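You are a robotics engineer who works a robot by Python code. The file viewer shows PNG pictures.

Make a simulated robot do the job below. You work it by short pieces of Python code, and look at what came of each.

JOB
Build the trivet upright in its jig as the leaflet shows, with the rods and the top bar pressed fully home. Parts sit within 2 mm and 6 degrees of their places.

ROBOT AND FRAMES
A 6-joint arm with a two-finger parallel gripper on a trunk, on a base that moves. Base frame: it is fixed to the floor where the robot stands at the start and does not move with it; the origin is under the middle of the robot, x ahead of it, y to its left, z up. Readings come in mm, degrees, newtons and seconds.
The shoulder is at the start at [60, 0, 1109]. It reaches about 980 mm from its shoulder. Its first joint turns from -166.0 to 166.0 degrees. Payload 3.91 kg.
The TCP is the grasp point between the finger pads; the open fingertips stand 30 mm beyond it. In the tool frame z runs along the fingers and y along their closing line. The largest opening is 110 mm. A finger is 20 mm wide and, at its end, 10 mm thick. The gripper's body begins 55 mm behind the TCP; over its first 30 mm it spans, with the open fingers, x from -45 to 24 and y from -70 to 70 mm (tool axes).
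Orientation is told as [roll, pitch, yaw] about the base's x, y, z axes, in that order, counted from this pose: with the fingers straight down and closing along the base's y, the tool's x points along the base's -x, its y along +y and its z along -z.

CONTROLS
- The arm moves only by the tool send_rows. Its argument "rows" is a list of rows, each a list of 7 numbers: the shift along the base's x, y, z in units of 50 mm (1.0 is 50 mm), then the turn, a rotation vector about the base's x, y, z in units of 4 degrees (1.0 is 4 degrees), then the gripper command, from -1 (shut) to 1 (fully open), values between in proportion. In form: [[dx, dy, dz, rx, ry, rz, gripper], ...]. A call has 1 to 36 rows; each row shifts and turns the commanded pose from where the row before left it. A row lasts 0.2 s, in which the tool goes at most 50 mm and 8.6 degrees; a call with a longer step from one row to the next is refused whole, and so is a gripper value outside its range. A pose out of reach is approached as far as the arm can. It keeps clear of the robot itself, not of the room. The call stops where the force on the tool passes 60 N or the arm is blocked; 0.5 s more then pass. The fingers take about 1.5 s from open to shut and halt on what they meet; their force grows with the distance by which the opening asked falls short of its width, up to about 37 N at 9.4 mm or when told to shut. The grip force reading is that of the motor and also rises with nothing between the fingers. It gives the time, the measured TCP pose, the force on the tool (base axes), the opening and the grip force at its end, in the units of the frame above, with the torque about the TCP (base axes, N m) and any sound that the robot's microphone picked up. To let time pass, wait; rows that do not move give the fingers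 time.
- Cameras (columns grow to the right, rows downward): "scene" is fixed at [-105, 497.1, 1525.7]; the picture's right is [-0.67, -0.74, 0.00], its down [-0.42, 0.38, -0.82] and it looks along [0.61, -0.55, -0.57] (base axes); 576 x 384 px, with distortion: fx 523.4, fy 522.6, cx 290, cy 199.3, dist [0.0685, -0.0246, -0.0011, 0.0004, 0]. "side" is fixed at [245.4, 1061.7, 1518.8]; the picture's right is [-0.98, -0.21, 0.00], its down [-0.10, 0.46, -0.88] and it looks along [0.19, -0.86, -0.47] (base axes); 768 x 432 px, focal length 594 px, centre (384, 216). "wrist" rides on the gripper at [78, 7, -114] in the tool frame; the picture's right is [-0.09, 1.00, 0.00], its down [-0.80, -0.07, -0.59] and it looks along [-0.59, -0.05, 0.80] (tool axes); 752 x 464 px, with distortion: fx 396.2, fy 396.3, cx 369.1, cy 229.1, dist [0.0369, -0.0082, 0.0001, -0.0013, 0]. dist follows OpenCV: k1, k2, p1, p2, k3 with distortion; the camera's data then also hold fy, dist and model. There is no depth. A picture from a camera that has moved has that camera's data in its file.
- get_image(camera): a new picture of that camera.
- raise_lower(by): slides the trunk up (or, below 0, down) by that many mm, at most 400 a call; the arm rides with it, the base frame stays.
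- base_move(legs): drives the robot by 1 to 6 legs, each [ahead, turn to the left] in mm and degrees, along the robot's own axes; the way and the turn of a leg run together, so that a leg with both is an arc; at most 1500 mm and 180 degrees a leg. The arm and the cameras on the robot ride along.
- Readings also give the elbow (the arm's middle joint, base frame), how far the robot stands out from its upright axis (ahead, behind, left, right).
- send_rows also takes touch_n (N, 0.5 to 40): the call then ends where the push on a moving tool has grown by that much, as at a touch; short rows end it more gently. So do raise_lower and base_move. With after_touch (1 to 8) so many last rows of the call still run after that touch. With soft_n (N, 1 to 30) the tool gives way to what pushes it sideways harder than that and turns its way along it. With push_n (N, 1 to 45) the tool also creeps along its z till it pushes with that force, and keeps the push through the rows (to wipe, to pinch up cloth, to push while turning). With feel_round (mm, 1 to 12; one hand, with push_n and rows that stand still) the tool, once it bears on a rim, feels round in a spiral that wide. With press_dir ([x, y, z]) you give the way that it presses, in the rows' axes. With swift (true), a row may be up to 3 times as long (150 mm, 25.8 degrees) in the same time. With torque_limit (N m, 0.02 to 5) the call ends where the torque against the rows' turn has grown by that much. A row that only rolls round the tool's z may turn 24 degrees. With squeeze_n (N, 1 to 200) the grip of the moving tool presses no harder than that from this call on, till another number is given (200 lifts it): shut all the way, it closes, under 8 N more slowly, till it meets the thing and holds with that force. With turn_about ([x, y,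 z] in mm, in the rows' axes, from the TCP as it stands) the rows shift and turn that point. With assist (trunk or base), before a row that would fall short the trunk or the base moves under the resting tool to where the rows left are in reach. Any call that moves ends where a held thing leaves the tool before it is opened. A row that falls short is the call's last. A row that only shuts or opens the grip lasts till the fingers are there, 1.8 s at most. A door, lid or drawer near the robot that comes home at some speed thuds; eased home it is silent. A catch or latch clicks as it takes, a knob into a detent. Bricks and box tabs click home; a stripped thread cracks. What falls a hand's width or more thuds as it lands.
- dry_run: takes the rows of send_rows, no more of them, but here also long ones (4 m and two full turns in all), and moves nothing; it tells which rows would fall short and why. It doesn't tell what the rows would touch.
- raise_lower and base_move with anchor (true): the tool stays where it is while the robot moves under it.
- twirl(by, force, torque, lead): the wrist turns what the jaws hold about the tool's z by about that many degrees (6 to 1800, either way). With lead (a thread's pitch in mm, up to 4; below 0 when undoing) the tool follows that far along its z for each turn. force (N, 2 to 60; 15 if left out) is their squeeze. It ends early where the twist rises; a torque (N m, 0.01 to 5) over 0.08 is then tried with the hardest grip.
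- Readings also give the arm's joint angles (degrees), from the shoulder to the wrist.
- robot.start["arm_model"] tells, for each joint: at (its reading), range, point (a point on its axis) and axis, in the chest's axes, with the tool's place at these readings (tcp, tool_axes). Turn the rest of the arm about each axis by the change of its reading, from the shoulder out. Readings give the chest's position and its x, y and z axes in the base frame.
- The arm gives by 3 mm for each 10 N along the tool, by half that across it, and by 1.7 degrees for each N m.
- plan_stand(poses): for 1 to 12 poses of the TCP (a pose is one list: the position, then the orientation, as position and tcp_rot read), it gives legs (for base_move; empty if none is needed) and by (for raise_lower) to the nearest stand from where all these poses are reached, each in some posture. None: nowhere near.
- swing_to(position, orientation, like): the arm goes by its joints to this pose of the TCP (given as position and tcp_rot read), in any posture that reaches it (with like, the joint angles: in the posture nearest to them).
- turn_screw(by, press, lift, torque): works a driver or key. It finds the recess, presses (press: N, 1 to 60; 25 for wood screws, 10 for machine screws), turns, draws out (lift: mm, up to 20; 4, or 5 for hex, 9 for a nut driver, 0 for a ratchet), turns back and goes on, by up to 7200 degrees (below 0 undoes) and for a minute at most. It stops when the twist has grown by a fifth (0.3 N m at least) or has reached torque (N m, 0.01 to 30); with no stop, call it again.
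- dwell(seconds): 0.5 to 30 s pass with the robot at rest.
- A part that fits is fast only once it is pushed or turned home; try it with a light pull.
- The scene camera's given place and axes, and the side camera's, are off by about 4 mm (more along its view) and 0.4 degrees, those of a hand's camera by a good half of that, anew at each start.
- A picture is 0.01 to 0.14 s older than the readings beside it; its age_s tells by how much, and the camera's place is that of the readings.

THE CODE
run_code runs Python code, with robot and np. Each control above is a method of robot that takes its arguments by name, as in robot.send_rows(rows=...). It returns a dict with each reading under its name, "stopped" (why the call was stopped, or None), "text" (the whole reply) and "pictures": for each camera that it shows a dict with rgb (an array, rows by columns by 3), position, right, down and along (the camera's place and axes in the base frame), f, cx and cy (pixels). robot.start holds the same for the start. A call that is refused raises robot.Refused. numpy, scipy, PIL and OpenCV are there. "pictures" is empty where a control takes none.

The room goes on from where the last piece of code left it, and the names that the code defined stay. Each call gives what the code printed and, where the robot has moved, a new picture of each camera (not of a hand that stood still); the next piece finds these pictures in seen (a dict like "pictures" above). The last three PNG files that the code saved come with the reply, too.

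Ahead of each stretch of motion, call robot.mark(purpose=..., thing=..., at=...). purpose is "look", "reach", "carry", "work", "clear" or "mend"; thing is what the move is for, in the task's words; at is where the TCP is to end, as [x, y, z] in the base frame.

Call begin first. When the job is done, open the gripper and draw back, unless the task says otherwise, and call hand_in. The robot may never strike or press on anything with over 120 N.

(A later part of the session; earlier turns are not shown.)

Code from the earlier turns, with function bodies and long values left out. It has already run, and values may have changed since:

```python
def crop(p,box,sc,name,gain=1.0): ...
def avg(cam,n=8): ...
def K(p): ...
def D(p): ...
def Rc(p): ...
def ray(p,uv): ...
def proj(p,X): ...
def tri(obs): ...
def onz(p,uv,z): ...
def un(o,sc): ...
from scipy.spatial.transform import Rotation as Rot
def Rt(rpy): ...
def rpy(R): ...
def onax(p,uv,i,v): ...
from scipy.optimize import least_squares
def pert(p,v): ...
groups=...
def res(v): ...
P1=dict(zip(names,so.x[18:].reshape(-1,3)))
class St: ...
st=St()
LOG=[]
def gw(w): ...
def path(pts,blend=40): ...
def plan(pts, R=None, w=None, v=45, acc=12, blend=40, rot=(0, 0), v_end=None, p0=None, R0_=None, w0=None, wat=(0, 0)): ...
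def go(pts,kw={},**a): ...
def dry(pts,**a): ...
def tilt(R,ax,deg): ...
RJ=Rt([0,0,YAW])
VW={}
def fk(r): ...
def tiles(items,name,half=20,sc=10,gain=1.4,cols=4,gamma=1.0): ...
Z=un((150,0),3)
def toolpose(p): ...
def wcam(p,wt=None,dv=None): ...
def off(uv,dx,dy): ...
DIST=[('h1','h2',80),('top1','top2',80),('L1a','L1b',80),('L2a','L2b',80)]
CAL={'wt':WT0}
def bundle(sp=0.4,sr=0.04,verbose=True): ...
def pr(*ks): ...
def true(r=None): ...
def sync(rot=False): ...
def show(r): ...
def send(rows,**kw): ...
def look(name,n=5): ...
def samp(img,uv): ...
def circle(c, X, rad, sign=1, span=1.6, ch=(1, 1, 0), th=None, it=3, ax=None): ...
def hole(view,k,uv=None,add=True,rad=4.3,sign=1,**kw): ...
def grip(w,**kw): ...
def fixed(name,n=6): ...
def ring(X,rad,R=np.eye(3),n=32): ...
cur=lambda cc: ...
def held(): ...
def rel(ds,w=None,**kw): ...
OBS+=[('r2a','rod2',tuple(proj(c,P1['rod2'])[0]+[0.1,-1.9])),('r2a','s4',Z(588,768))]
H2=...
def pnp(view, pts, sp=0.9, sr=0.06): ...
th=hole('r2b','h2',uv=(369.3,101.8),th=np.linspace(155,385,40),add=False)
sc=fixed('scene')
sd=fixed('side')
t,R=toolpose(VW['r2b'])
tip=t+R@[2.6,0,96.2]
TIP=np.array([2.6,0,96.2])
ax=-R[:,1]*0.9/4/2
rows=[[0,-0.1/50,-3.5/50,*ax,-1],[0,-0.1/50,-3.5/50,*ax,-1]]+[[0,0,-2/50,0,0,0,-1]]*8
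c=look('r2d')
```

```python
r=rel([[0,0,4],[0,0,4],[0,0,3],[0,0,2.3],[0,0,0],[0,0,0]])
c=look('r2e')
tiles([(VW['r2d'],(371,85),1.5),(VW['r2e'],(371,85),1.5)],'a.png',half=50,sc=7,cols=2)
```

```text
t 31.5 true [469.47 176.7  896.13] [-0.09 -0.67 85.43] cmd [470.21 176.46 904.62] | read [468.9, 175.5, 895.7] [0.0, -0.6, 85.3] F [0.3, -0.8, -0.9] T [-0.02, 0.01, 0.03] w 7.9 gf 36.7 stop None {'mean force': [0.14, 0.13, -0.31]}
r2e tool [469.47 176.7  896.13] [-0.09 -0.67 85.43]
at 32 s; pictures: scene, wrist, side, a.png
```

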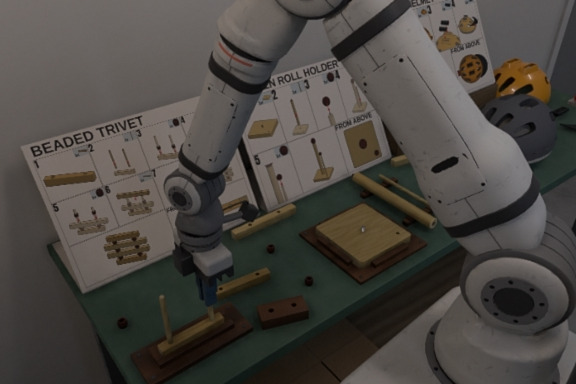

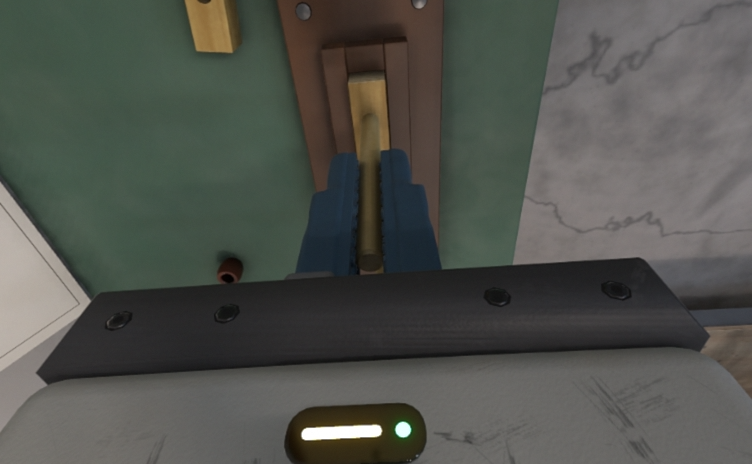

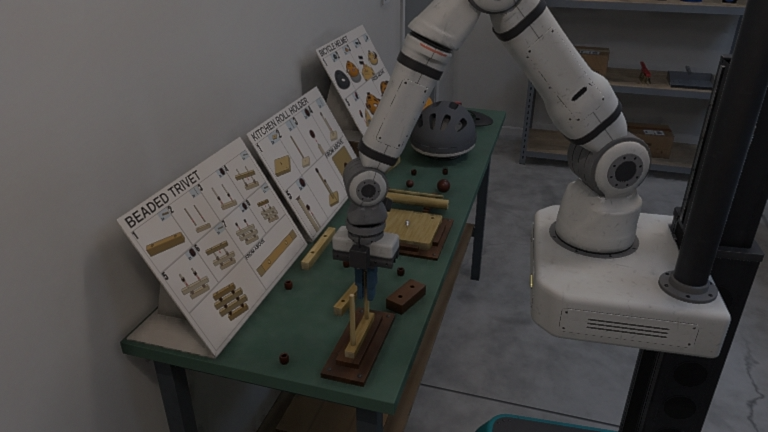

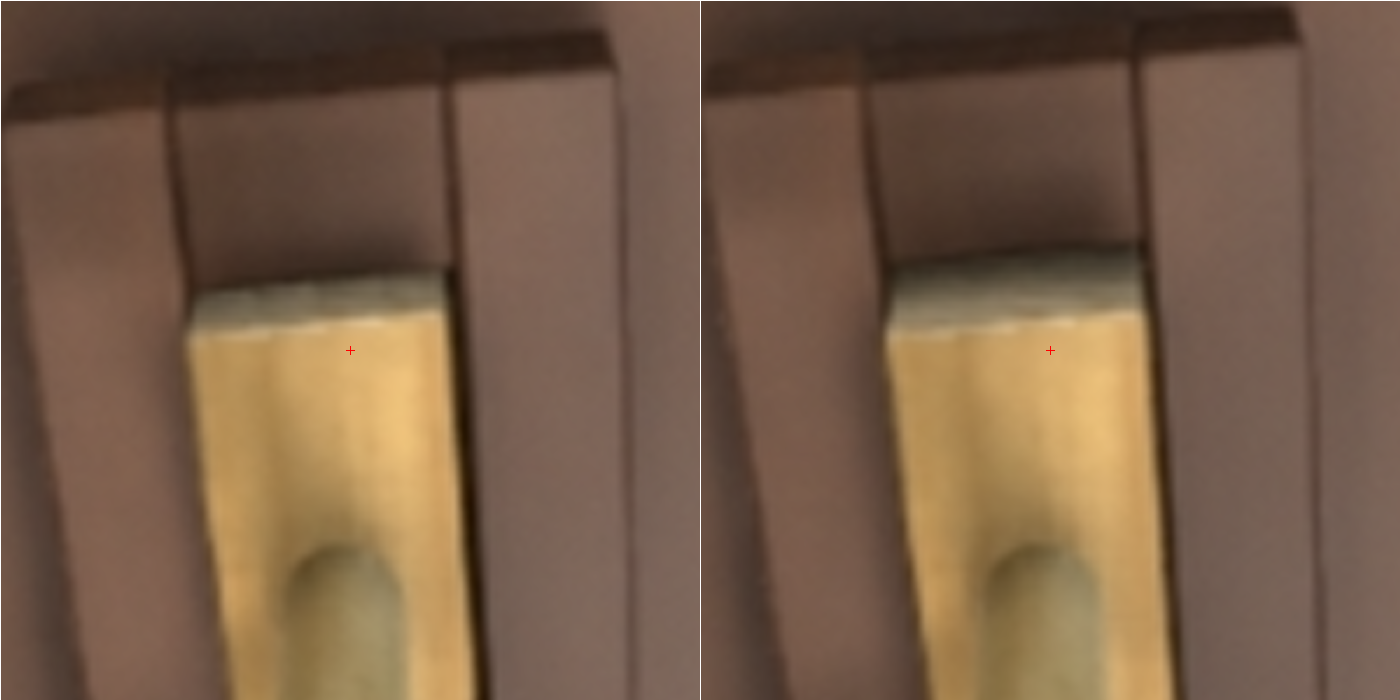

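```python
r=rel([[0,0,-2.5],[0,0,-2.3],[0,0,0]])
robot.mark(purpose='clear',thing='second rod',at=[470,176,962])
grip(36);sync()
go([470.5,176.3,962],R=RJ,v=30,acc=10)
c=look('t0');crop(c,(250,90,500,290),5,'a.png',1.4)
sc=fixed('scene');sd=fixed('side')
P1['T1']=P1['h1']+[0,0,108];P1['T2']=P1['h2']+[0,0,108]
tiles([(q,proj(q,P1[k])[0],1.6,[proj(q,ring(P1[k],3.4,n=12))]) for k in('T1','T2') for q in(sd,sc,c)],'b.png',half=15,sc=14,cols=3)
```

```text
t 32.2 true [468.92 177.48 893.1 ] [-0.13 -0.72 85.38] cmd [470.21 176.46 899.82] | read [469.4, 174.9, 891.3] [0.0, -0.6, 85.3] F [-1.4, 0.8, 3.7] T [-0.03, 0.02, -0.01] w 7.9 gf 37.0 stop None {}
t 33.0 true [469.25 177.11 890.66] [-0.17 -0.68 85.42] cmd [470.21 176.46 899.82] | read [469.8, 176.0, 891.7] [0.0, -0.6, 85.3] F [-0.5, 0.6, 0.1] T [0.03, 0.01, 0.01] w 36.0 gf 0.1 stop None {'mean force': [0.06, -0.15, 1.24]}
t 34.4 true [470.32 175.59 963.96] [-0.24 -0.02 85.39] cmd [470.5 176.3 962. ] | read [470.7, 173.5, 962.7] [-0.1, -0.2, 85.3] F [0.3, -0.2, -0.2] T [-0.01, -0.01, -0.02] w 36.0 gf 0.1 stop None {}
t0 tool [470.32 175.59 963.96] [-0.24 -0.02 85.39]
at 34 s; pictures: scene, wrist, side, a.png, b.png
```

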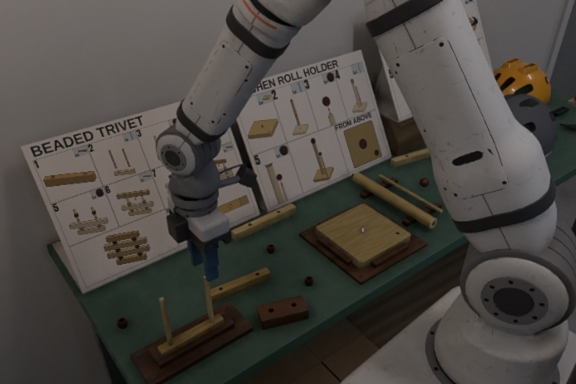

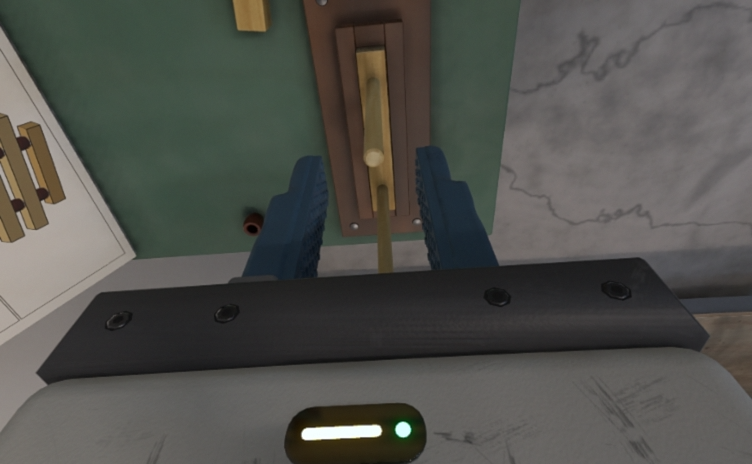

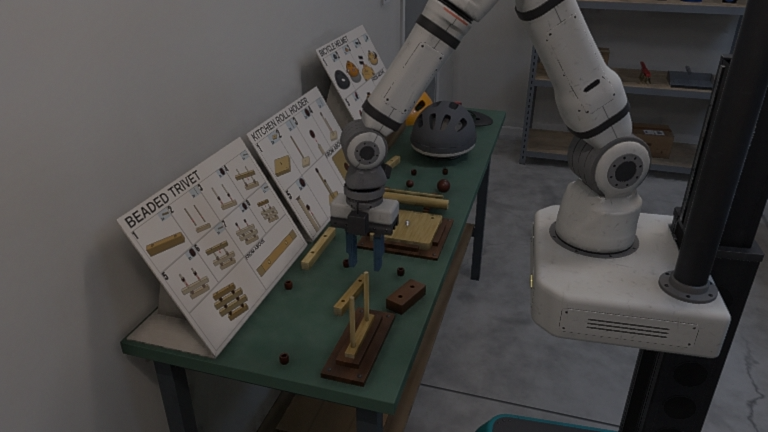

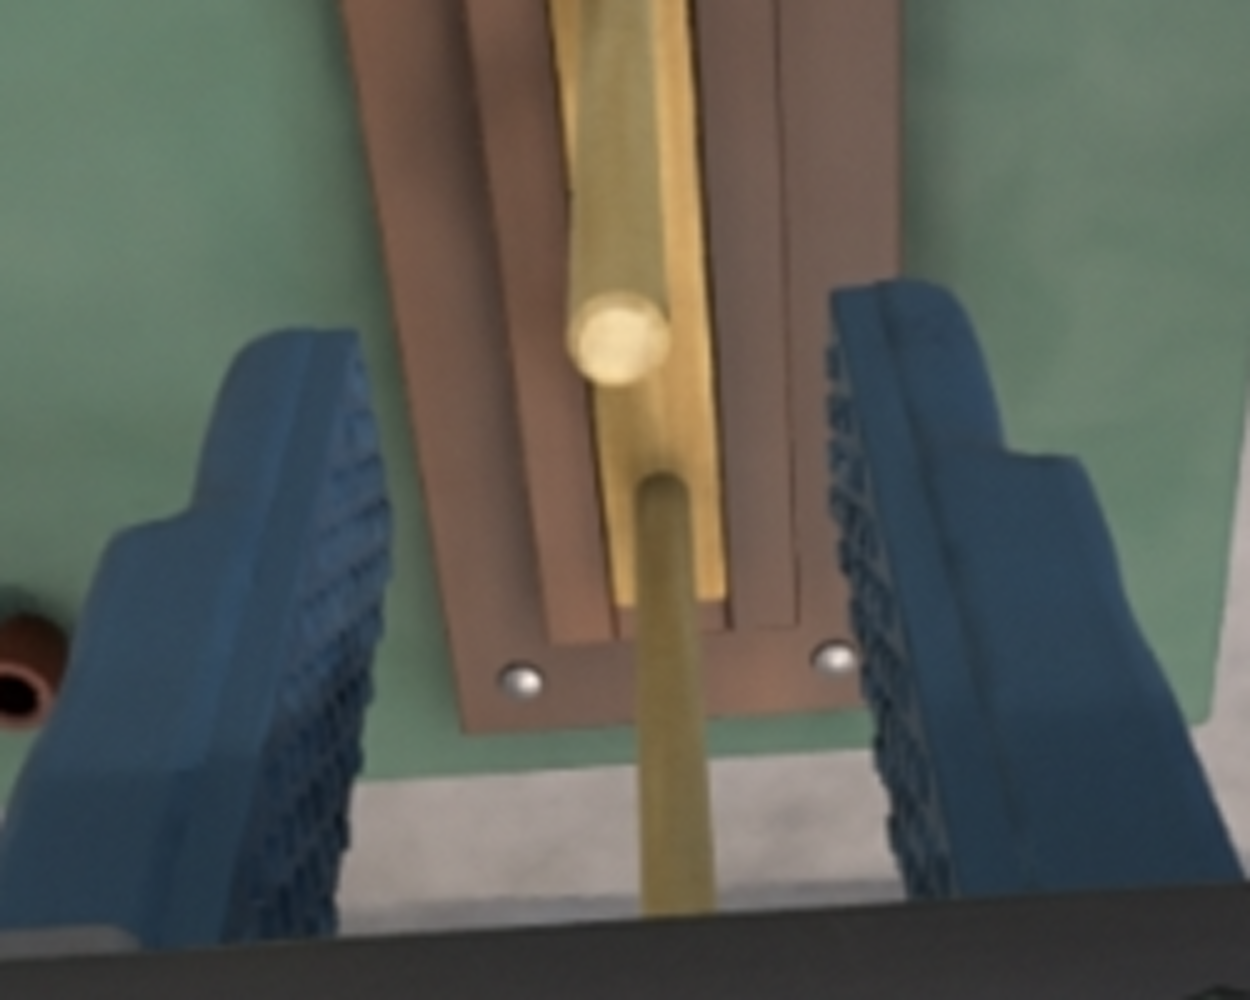

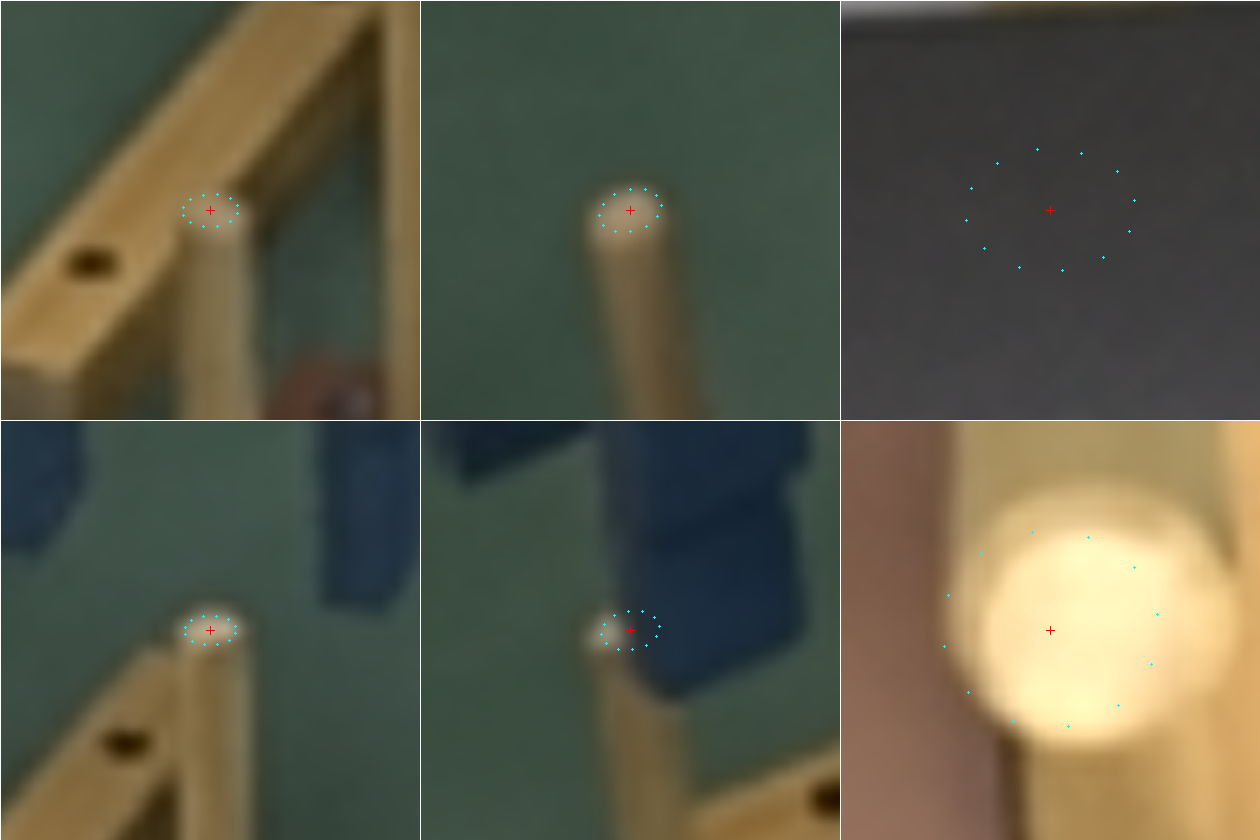

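```python
Z5=un((250,90),5)
def po(q,k,dx,dy,sc_=14): return tuple(proj(q,P1[k])[0]+np.array([dx,dy])/sc_)
OBS+=[('SD','T1',po(sd,'T1',3,1)),('SC','T1',po(sc,'T1',-2,2)),('SD','T2',po(sd,'T2',2,-2)),('t0','T2',po(c,'T2',36,2)),('t0','s1',Z5(521,680)),('t0','s2',Z5(835,658))]
groups.append(['T1','T2']);DIST.append(('T1','T2',80))
bundle(sp=0.7,sr=0.05);pr('T1','T2','h1','h2','b1')
st.n=1
def meas(r=None):
    r=st.last if r is None else r
    return .6*true(r)[0]+.4*(np.array(r['position'])+[0,1.1,.5])
def sync(): st.p=meas();st.n=1
def upd(): st.n=min(st.n+1,4);st.p=st.p+(meas()-st.p)/st.n
upd()
b=P1['b1'];robot.mark(purpose='reach',thing='first bead',at=[float(b[0]),float(b[1]),813])
go([[b[0],b[1],955],[b[0],b[1],813.5]],w=38,v=42,acc=12,v_end=8,blend=70)
c=look('b1a');crop(c,(300,110,440,240),8,'a.png',2)
```

```text
cost 30.8 dof 128 wrist [-0.12  0.81 -0.93  0.04 -0.1  -0.1 ] +- [0.24 0.44 0.68 0.12 0.08 0.04] grip [  9.64  29.75   0.7   22.53 -63.6   25.45  46.43] cam [  77.91    6.87 -115.23]
  r1a [-0.11 -0.54 -0.23 -0.02 -0.01  0.02]
  r1b [-0.33 -0.52 -0.39  0.    0.   -0.01]
  r1c [-0.12 -0.01 -0.14 -0.   -0.01  0.02]
  r2a [-0.    0.35 -0.01  0.01 -0.    0.  ]
  start [-0.15  0.61  0.79  0.01 -0.01  0.  ]
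  t0 [ 0.68  0.05 -0.04 -0.   -0.01 -0.01]
T1 [476.28 256.08 920.2 ] [0.65 0.63 0.99]
T2 [470.11 176.27 920.24] [0.44 0.59 0.98]
h1 [476.66 255.72 811.94] [0.46 0.61 1.05]
h2 [470.42 175.99 811.92] [0.47 0.61 1.04]
b1 [597.58 287.32 788.24] [0.74 0.72 1.12]
t 37.0 true [599.39 288.39 814.28] [ 0.08  0.01 85.38] cmd [597.58 287.32 813.5 ] | read [596.7, 285.6, 811.8] [-0.1, 0.1, 85.3] F [-0.7, -0.3, -0.2] T [0.01, -0.02, -0.01] w 39.1 gf 0.1 stop None {}
b1a tool [599.39 288.39 814.28] [ 0.08  0.01 85.38]
at 37 s; pictures: scene, wrist, side, a.png
```

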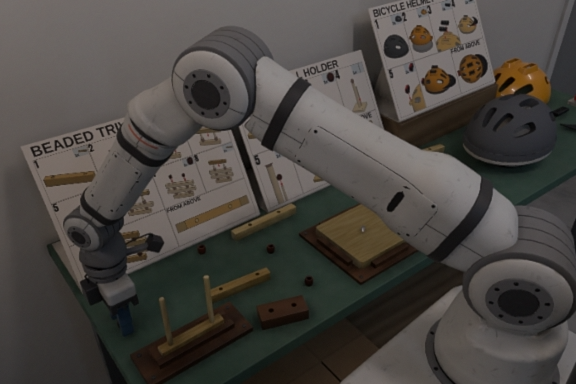

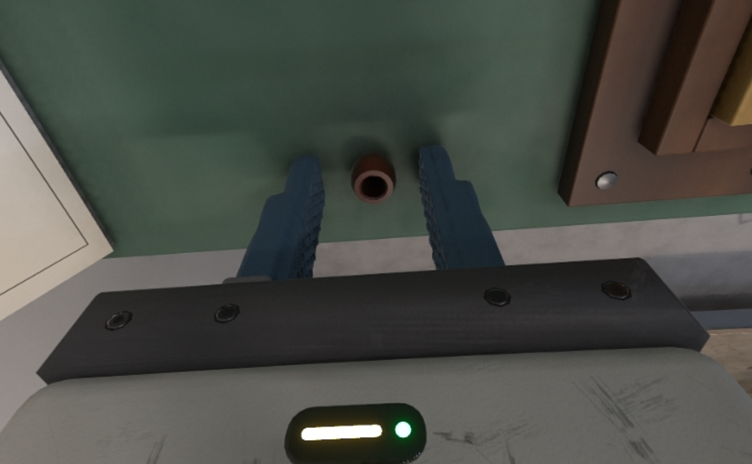

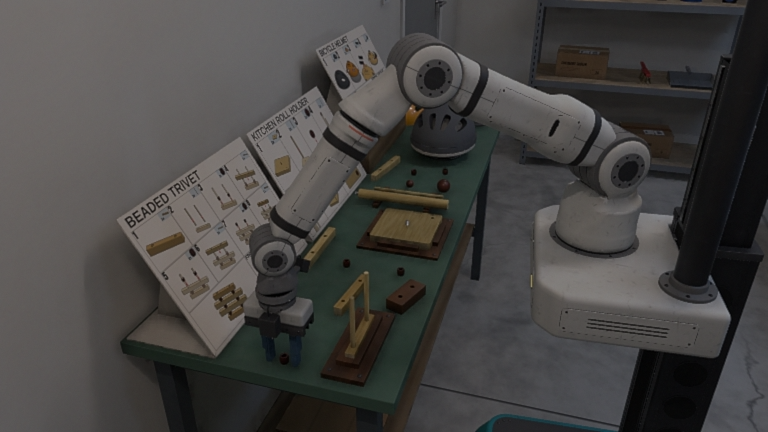

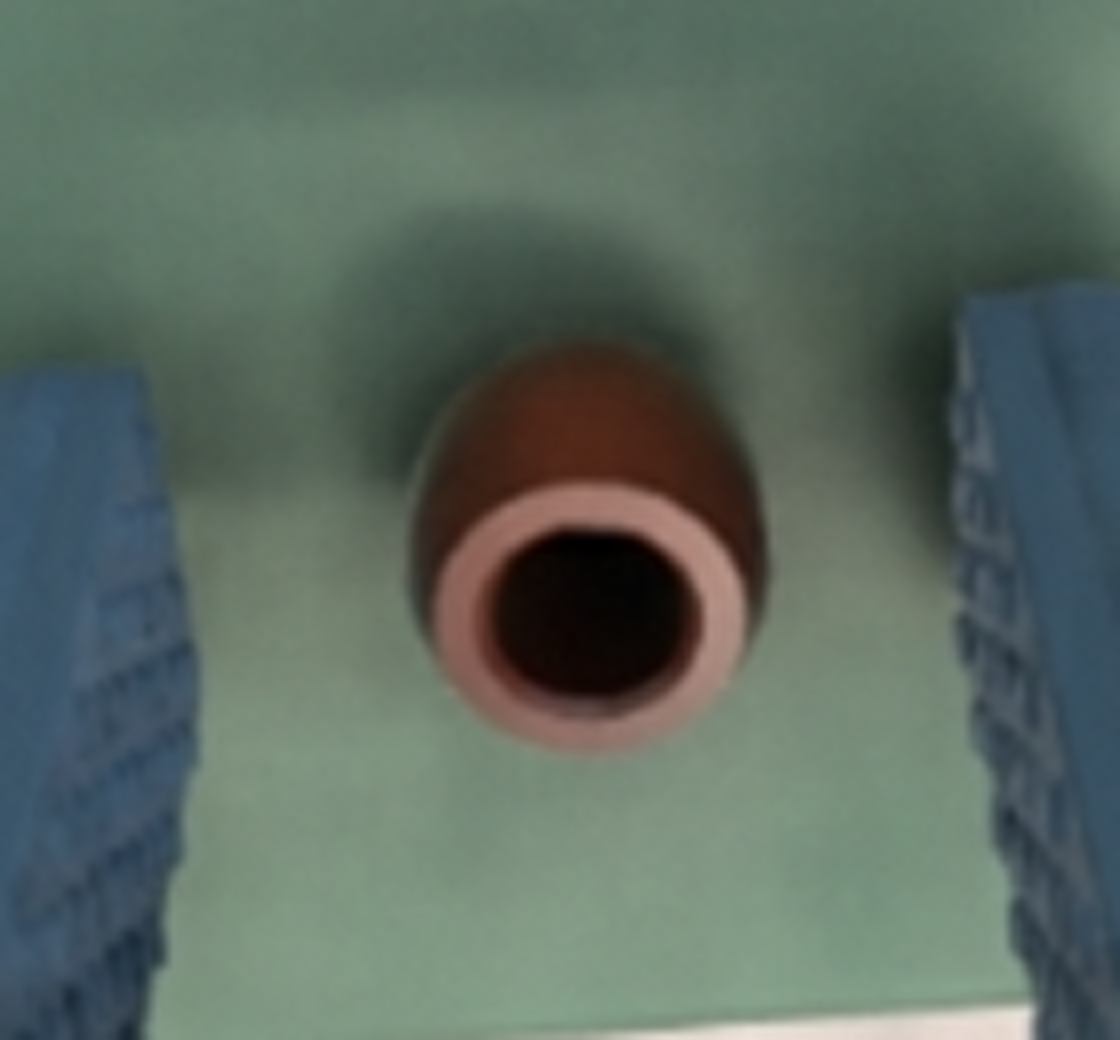

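```python
def toolcam(view):
    q=dict(CAL['wt']);q['rgb']=VW[view]['rgb'];return q
def bead_in_tool(view,z,X0=(0,0)):
    q=toolcam(view)
    X,r1,e,cur=circle(q,[X0[0],X0[1],z],5.3,1,span=2.5,ch=(1,1,1),it=5)
    X2,r2,e2,cur2=circle(q,X,7.2,-1,span=.8,ch=(1,0,0))
    print('bead top in tool',X,round(r1,2),round(e,2),X2,round(r2,2),round(e2,2));return (X+X2)/2,(q,proj(q,X)[0],2,[cur,cur2])
upd();zb=st.p[2]-796.3
B0,t0_=bead_in_tool('b1a',zb,(1,1.5))
r=grip(12.5)
c=look('b1b');BT,t1_=bead_in_tool('b1b',zb,(B0[0],0))
def carry_bead(k,name,up=7,via=[]):
    tg=P1[k]+[0,0,up]-RJ@(BT+[0,0,16])
    robot.mark(purpose='carry',thing=name,at=[float(tg[0]),float(tg[1]),880])
    go([[st.p[0],st.p[1],tg[2]+18]]+via+[tg+[0,0,22],tg],R=RJ,v=45,acc=12,v_end=6,blend=[60]+[100]*len(via)+[20])
if r['grip_width']>14:
    carry_bead('T1','first bead')
    c=look('b1c');B2_,t2_=bead_in_tool('b1c',zb,BT)
    tiles([t0_,t1_,t2_],'a.png',half=45,sc=5,cols=3)
    sc=fixed('scene');sd=fixed('side');tiles([(q,proj(q,P1['T1'])[0],2.2) for q in(sc,sd)],'b.png',half=22,sc=14,cols=2)
```

```text
bead top in tool [ 0.27  1.19 17.2 ] 5.51 0.03 [ 0.48  1.29 17.2 ] 7.37 0.07
t 37.9 true [599.55 288.56 813.96] [ 0.1   0.02 85.38] cmd [597.82 287.45 813.5 ] | read [596.9, 285.7, 811.4] [-0.1, 0.1, 85.3] F [0.3, 0.8, -0.9] T [-0.02, -0.02, 0.01] w 17.1 gf 18.6 stop None {'mean force': [-0.05, -0.04, 0.15]}
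b1b tool [599.55 288.56 813.96] [ 0.1   0.02 85.38]
bead top in tool [ 0.14 -0.03 17.2 ] 5.54 0.06 [ 0.56 -0.04 17.2 ] 7.23 0.12
t 40.8 true [476.73 254.61 957.65] [ 0.03  0.18 85.34] cmd [476.28 256.43 960.4 ] | read [475.8, 252.9, 957.8] [-0.1, 0.1, 85.3] F [-0.1, -0.2, -1.3] T [-0.01, 0.0, -0.01] w 17.1 gf 18.6 stop None {}
b1c tool [476.73 254.61 957.65] [ 0.03  0.18 85.34]
bead top in tool [ 0.23 -0.02 17.2 ] 5.58 0.05 [ 0.76  0.02 17.2 ] 7.1 0.15
at 41 s; pictures: scene, wrist, side, a.png, b.png
```

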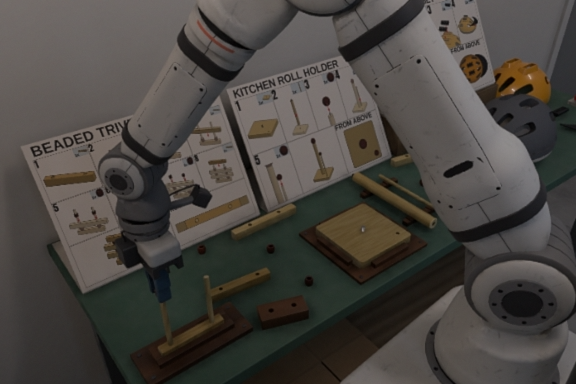

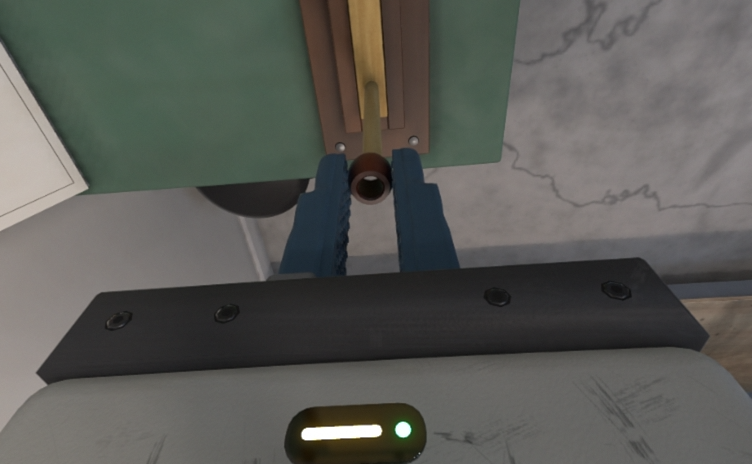

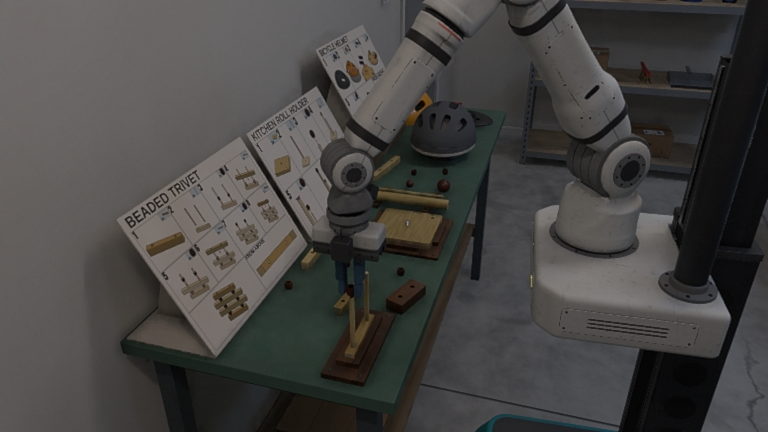

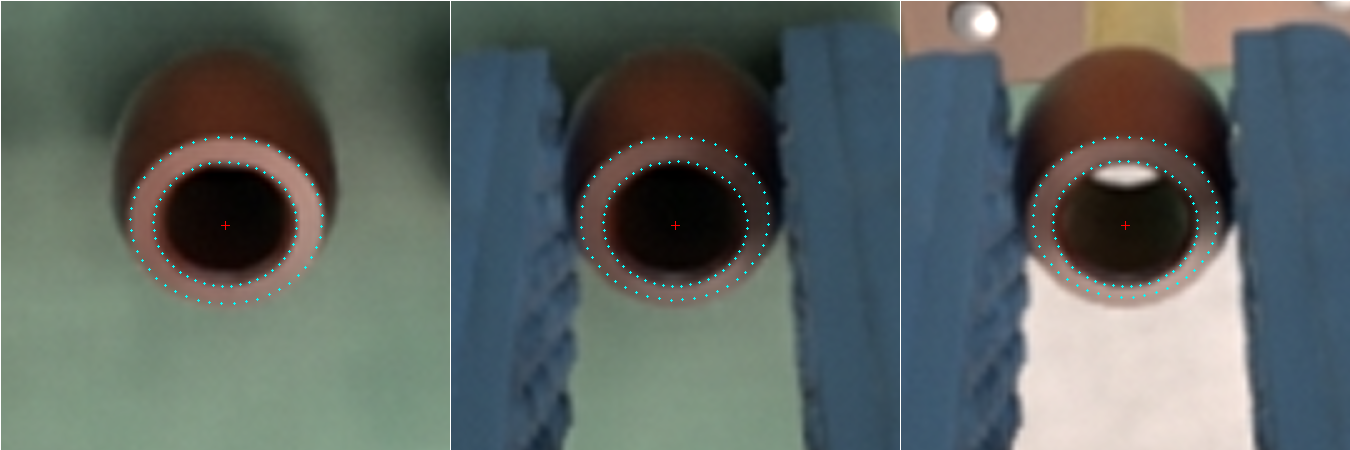

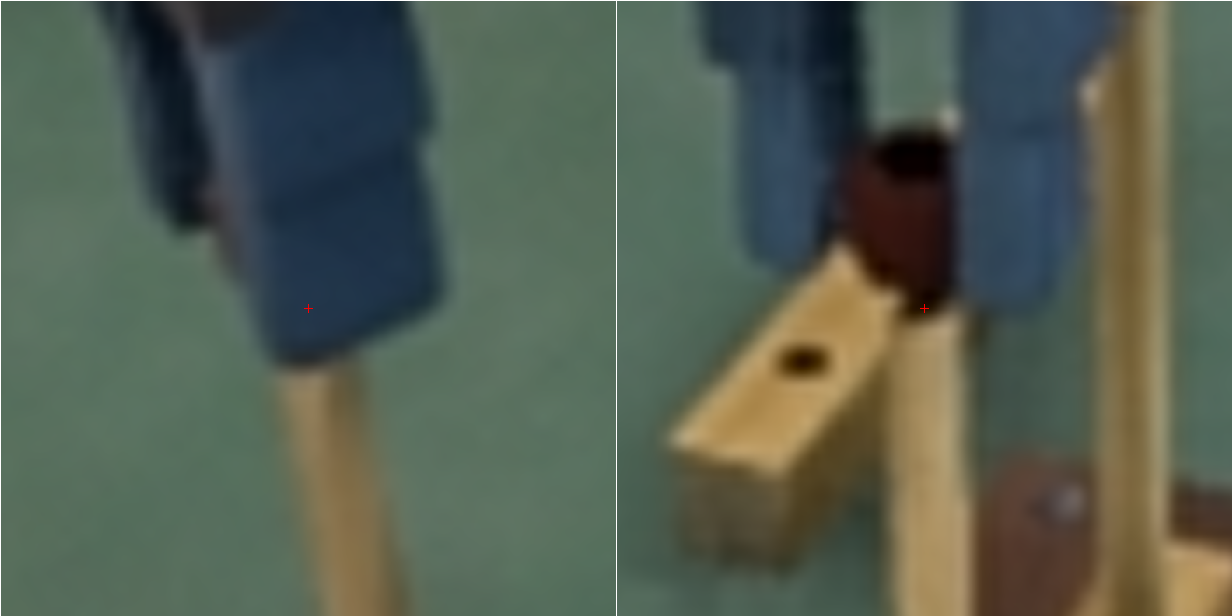

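```python
def screw(view,k):
    c=wcam(VW[view]);X=P1[k].copy()
    g=np.arange(-8,8.01,.25);gx,gy=np.meshgrid(g,g)
    for it in range(2):
        pts=X+np.c_[gx.ravel(),gy.ravel(),0*gx.ravel()];uv=proj(c,pts).reshape(*gx.shape,2)
        if uv[...,1].mean()<8:return None
        I=np.stack([samp(c['rgb'][...,i],uv) for i in range(3)],-1);m=I[...,2]/np.maximum(I[...,0],1)
        rr=np.hypot(gx,gy);bg=np.median(m[(rr>5.5)&(rr<7)]);wv=np.clip((m-bg-.06)/.12,0,1)*(rr<(7 if it==0 else 5.5))
        if (m[rr<5]>1.35).mean()>.03 or wv.sum()<200:return None
        X[:2]+=[(wv*gx).sum()/wv.sum(),(wv*gy).sum()/wv.sum()]
    return tuple(proj(c,X)[0])
for vw in('r1a','r1c','r1d','r1e','r2a','r2c','r2d','r2e','t0','b1a','b1c'):
    for k in('s1','s2','s3','s4'):
        c=wcam(VW[vw]);u0=proj(c,P1[k])[0]
        if not(0<u0[0]<752 and 8<u0[1]<262):continue
        uv=screw(vw,k)
        if uv:
            print(vw,k,np.round(uv,1),onz(c,uv,P1[k][2])-P1[k]);OBS[:]=[o for o in OBS if (o[0],o[1])!=(vw,k)]+[(vw,k,uv)]
def rod_y(view,zs,x0=0,y0=0):
    # middle of the rod across the fingers (tool y) at tool heights zs
    q=toolcam(view);out=[];ys=y0+np.linspace(-8,8,161)
    for z in zs:
        prof=np.mean([np.stack([samp(q['rgb'][...,i],proj(q,np.c_[0*ys+x0,ys,0*ys+z+dz])) for i in range(3)],-1) for dz in(-1.5,0,1.5)],0)
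        g=np.linalg.norm(np.gradient(prof,axis=0),axis=1);best=max(((g[i]**.5+g[j]**.5,i,j) for i in range(0,80) for j in range(i+76,min(i+93,161))))
        out.append(((ys[best[1]]+ys[best[2]])/2,ys[best[2]]-ys[best[1]]))
    return np.array(out)
OBS+=[('b1a','b1',tuple(proj(toolcam('b1a'),B0+[0,0,8])[0]))]
bundle(sp=0.8,sr=0.07);pr('T1','T2','s1','s2','s3','s4')
def tp_of(c): # tool pose of a refined camera
    R=Rc(c).T@Rc(CAL['wt']);return c['position']-R@CAL['wt']['position'],R
t,R=tp_of(CAL['cs']['b1c']);print(t,'rod top in tool',R.T@(P1['T1']-t),'foot',R.T@(P1['h1']-t));print(rod_y('b1c',[55,60,65,70,90,120]))
```

```text
r1a s3 [298.8 149.8] [0.25 1.84 0.  ]
r1a s4 [367.3 144. ] [0.5  1.88 0.  ]
r1c s2 [420.  161.1] [0.28 0.24 0.  ]
r2a s4 [345.5 256.6] [0.22 0.42 0.  ]
r2c s3 [306.3  10.7] [-1.39 -0.19  0.  ]
r2d s3 [303.1  14.2] [-0.23  0.25  0.  ]
r2e s3 [302.9  11.3] [-0.6 -0.4  0. ]
t0 s1 [353.8 226.2] [-0.58  0.81  0.  ]
t0 s2 [420.1 221.1] [-3.92  0.27  0.  ]
b1a s1 [606.8 180.6] [-0.23  2.47  0.  ]
b1c s2 [412.7 142.2] [0.65 0.16 0.  ]
cost 64.0 dof 142 wrist [ 0.04  0.7  -0.9   0.01 -0.15 -0.1 ] +- [0.23 0.44 0.68 0.11 0.07 0.04] grip [  9.64  29.79   0.7   21.98 -62.99  25.72  46.92] cam [  77.97    7.03 -115.13]
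  b1a [-0.33 -0.64 -1.36 -0.   -0.02  0.03]
  b1c [-1.28 -0.07  0.02 -0.    0.03  0.01]
  r1a [-0.26 -0.81 -0.29 -0.05 -0.02  0.06]
  r1b [-0.35 -0.75 -0.24  0.01  0.   -0.01]
  r1c [-0.69 -0.52  0.95 -0.01  0.    0.03]
  r2a [-0.    0.22  0.16  0.01  0.01 -0.01]
  r2c [ 1.03  0.43  0.23  0.01 -0.02  0.01]
  r2d [ 0.02  0.05  0.01  0.   -0.    0.  ]
  r2e [ 0.34  0.64  0.14  0.01 -0.01  0.  ]
  start [-0.32  0.93  1.08  0.02 -0.01  0.  ]
  t0 [ 1.76  0.51 -0.83  0.01 -0.07 -0.06]
T1 [476.34 255.87 920.84] [0.61 0.56 0.97]
T2 [471.07 176.   920.89] [0.41 0.54 0.95]
s1 [508.77 301.56 792.48] [0.43 0.59 0.97]
s2 [451.48 305.91 792.39] [0.38 0.58 0.98]
s3 [494.18 125.97 792.46] [0.35 0.45 0.99]
s4 [438.63 130.27 792.32] [0.35 0.48 0.98]
[475.45 254.54 957.66] rod top in tool [-1.51 -0.82 36.82] foot [ -1.42  -0.86 145.28]
[[ 0.4   8.4 ]
 [ 0.35  8.3 ]
 [ 0.65  8.9 ]
 [ 0.7   9.  ]
 [-0.75  8.3 ]
 [-2.4   9.  ]]
at 41 s; pictures: none, as the robot has not moved
```

```python
OBS[:]=[o for o in OBS if (o[0],o[1])!=('t0','s2')]+[('t0','s2',Z5(835,661)),('b1c','s1',(340.3,147.6))]
bundle(sp=0.8,sr=0.07);pr('T1','T2','h1','h2','s1','s2','s3','s4')
c=CAL['cs']['b1c'];t,R=tp_of(c);print(t,'rod top in tool',R.T@(P1['T1']-t),'foot',R.T@(P1['h1']-t))
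def rodcurves(c,k):
    h={'T1':'h1','T2':'h2'}[k];L=np.linspace(0,1,25)[:,None];ax=P1[h]+(P1[k]-P1[h])*L
    n=np.cross(P1[k]-c['position'],[0,0,1]);n/=np.linalg.norm(n)
    return [proj(c,ax+n*4.2),proj(c,ax-n*4.2),proj(c,ring(P1[h],4.2,n=16)),proj(c,ring(P1[k],3.4,n=16))]
tiles([(c,(376,135),1.6,rodcurves(c,'T1')+[proj(c,ring(P1[k],3.5,n=12)) for k in('s1','s2')])],'a.png',half=62,sc=9,cols=1)
```

```text
cost 42.6 dof 144 wrist [-0.17  0.84 -0.91  0.05 -0.09 -0.11] +- [0.23 0.44 0.68 0.11 0.07 0.04] grip [  9.64  29.76   0.7   22.65 -63.73  25.38  46.31] cam [  77.89    6.82 -115.23]
  b1a [-0.55 -1.25 -0.6  -0.01 -0.02  0.05]
  b1c [-0.24  0.08  0.45  0.   -0.    0.02]
  r1a [-0.22 -0.67 -0.38 -0.06 -0.01  0.05]
  r1b [-0.42 -0.71 -0.46  0.01  0.   -0.01]
  r1c [-0.04 -0.07  0.    0.    0.01 -0.01]
  r2a [-0.08  0.16 -0.03  0.03  0.   -0.  ]
  r2c [ 0.94  0.56  0.23  0.01 -0.02  0.01]
  r2d [-0.09  0.17  0.01  0.    0.   -0.  ]
  r2e [ 0.24  0.77  0.14  0.01 -0.    0.  ]
  start [-0.33  0.78  0.89  0.02 -0.   -0.01]
  t0 [ 0.69  0.11 -0.29 -0.01 -0.02 -0.01]
T1 [476.33 255.99 920.24] [0.61 0.56 0.96]
T2 [470.1  176.17 920.27] [0.4  0.53 0.95]
h1 [476.71 255.65 811.91] [0.39 0.51 1.  ]
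h2 [470.29 175.82 811.8 ] [0.39 0.51 0.99]
s1 [507.76 301.71 792.  ] [0.4  0.58 0.97]
s2 [452.32 306.2  791.9 ] [0.38 0.58 0.98]
s3 [494.15 126.14 792.  ] [0.35 0.45 0.98]
s4 [438.52 130.47 791.85] [0.35 0.48 0.98]
[476.49 254.7  958.09] rod top in tool [-1.4   0.24 37.85] foot [ -1.42  -0.21 146.18]
at 41 s; pictures: a.png
```

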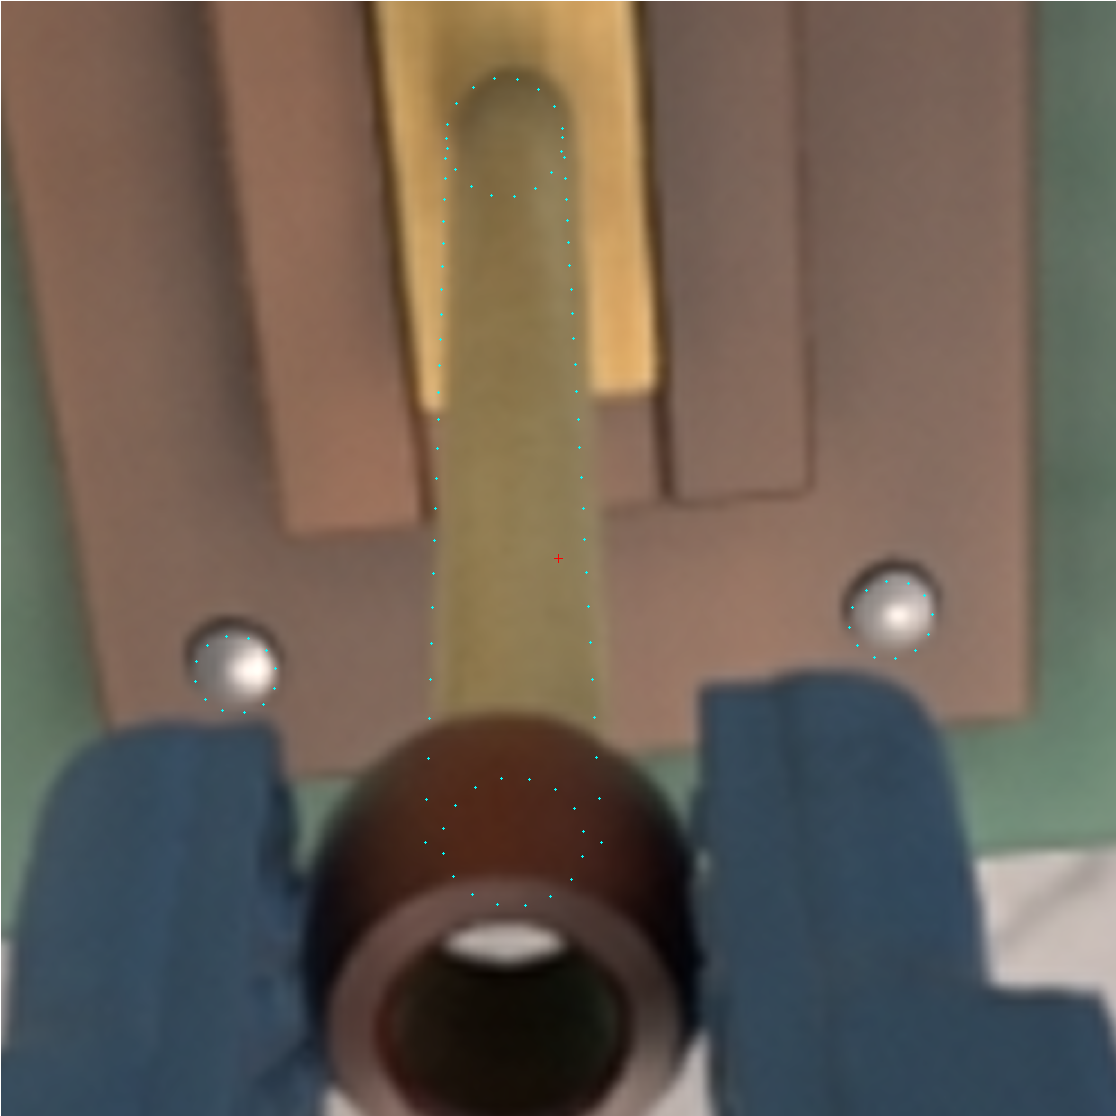

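```python
def thread(dxy,zend,gap=5,touch=4):
    upd();tot=st.p[2]-zend
    ds=[[dxy[0],dxy[1],-min(2,gap/3)],[0,0,-2.5],[0,0,-3],[0,0,-4]];rem=tot+sum(d[2] for d in ds);n=int(np.ceil(rem/4.9))
    return rel(ds+[[0,0,-rem/n]]*n,touch_n=touch)
r=thread((-0.5,1.05),871)
c=look('b1d');crop(c,(300,90,440,290),5,'a.png',2)
```

```text
t 42.3 true [477.8  257.64 952.59] [-0.03  0.16 85.3 ] cmd [475.8  256.96 871.  ] | read [476.0, 257.0, 951.4] [-0.1, 0.1, 85.3] F [0.1, -0.4, 0.7] T [-0.03, 0.0, 0.04] w 17.1 gf 18.6 stop stopped in row 5: the force on the tool changed by as much as was asked; the commanded pose now lies on the row's line, as far along as the tool got {'stopped in row 5': "the force on the tool changed by as much as was asked; the commanded pose now lies on the row's line, as far along as the tool got"}
b1d tool [477.8  257.64 952.59] [-0.03  0.16 85.3 ]
at 42 s; pictures: scene, wrist, side, a.png
```

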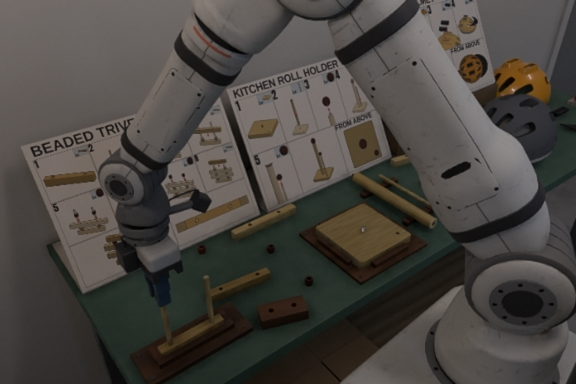

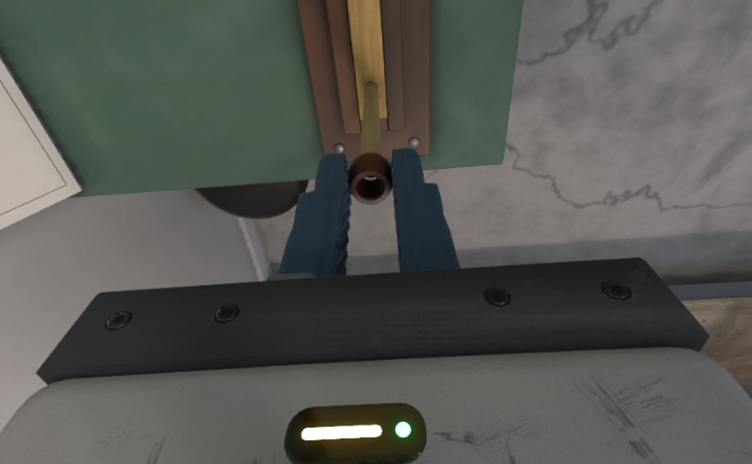

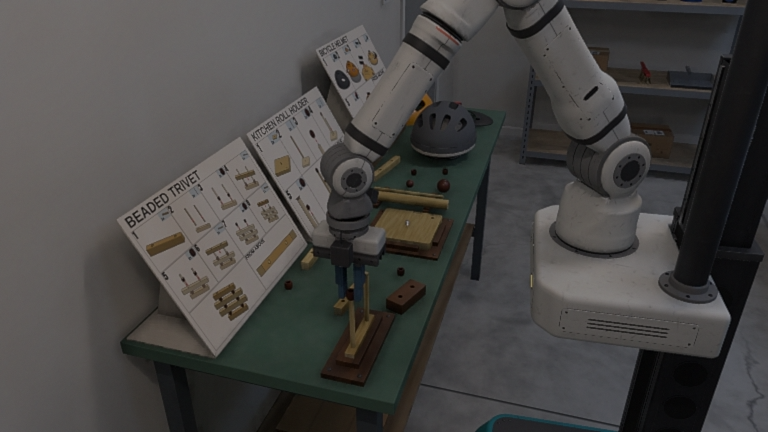

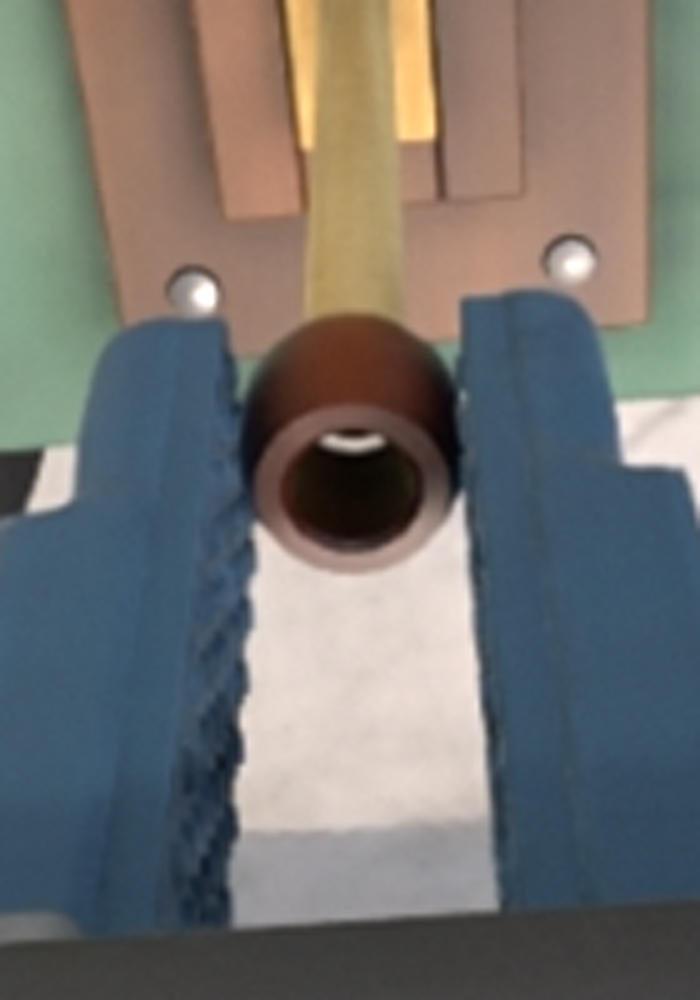

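```python
def foot(view,k):
    # rod's foot on the plane z (near half of its outline)
    pass
c,t,R=pnp('b1d',[(P1['s2'],screw('b1d','s2') or (413.5,141.9),.3),(P1['s1'],(338.5,148.6),.4)])
print('rod top in tool',R.T@(P1['T1']-t));print(rod_y('b1d',[55,60,65]))
B2_,t2_=bead_in_tool('b1d',zb,BT)
tiles([(c,(376,135),1.6,rodcurves(c,'T1')+[proj(c,ring(P1[k],3.5,n=12)) for k in('s1','s2')])],'a.png',half=62,sc=9,cols=1)
tiles([(VW['b1c'],(370,178),2.5),(VW['b1d'],(370,178),2.5)],'b.png',half=28,sc=12,cols=2)
```

```text
pnp [-1.65 -0.96 -0.73 -0.02  0.01  0.02] cost 4.69 tool [476.15 256.68 951.86] [-0.02  0.18 85.32]
rod top in tool [ 0.57 -0.22 31.62]
[[-0.15  8.7 ]
 [-0.35  8.5 ]
 [ 0.1   9.2 ]]
bead top in tool [ 0.21 -0.03 17.2 ] 5.57 0.04 [ 0.77  0.05 17.2 ] 7.09 0.15
at 42 s; pictures: a.png, b.png
```

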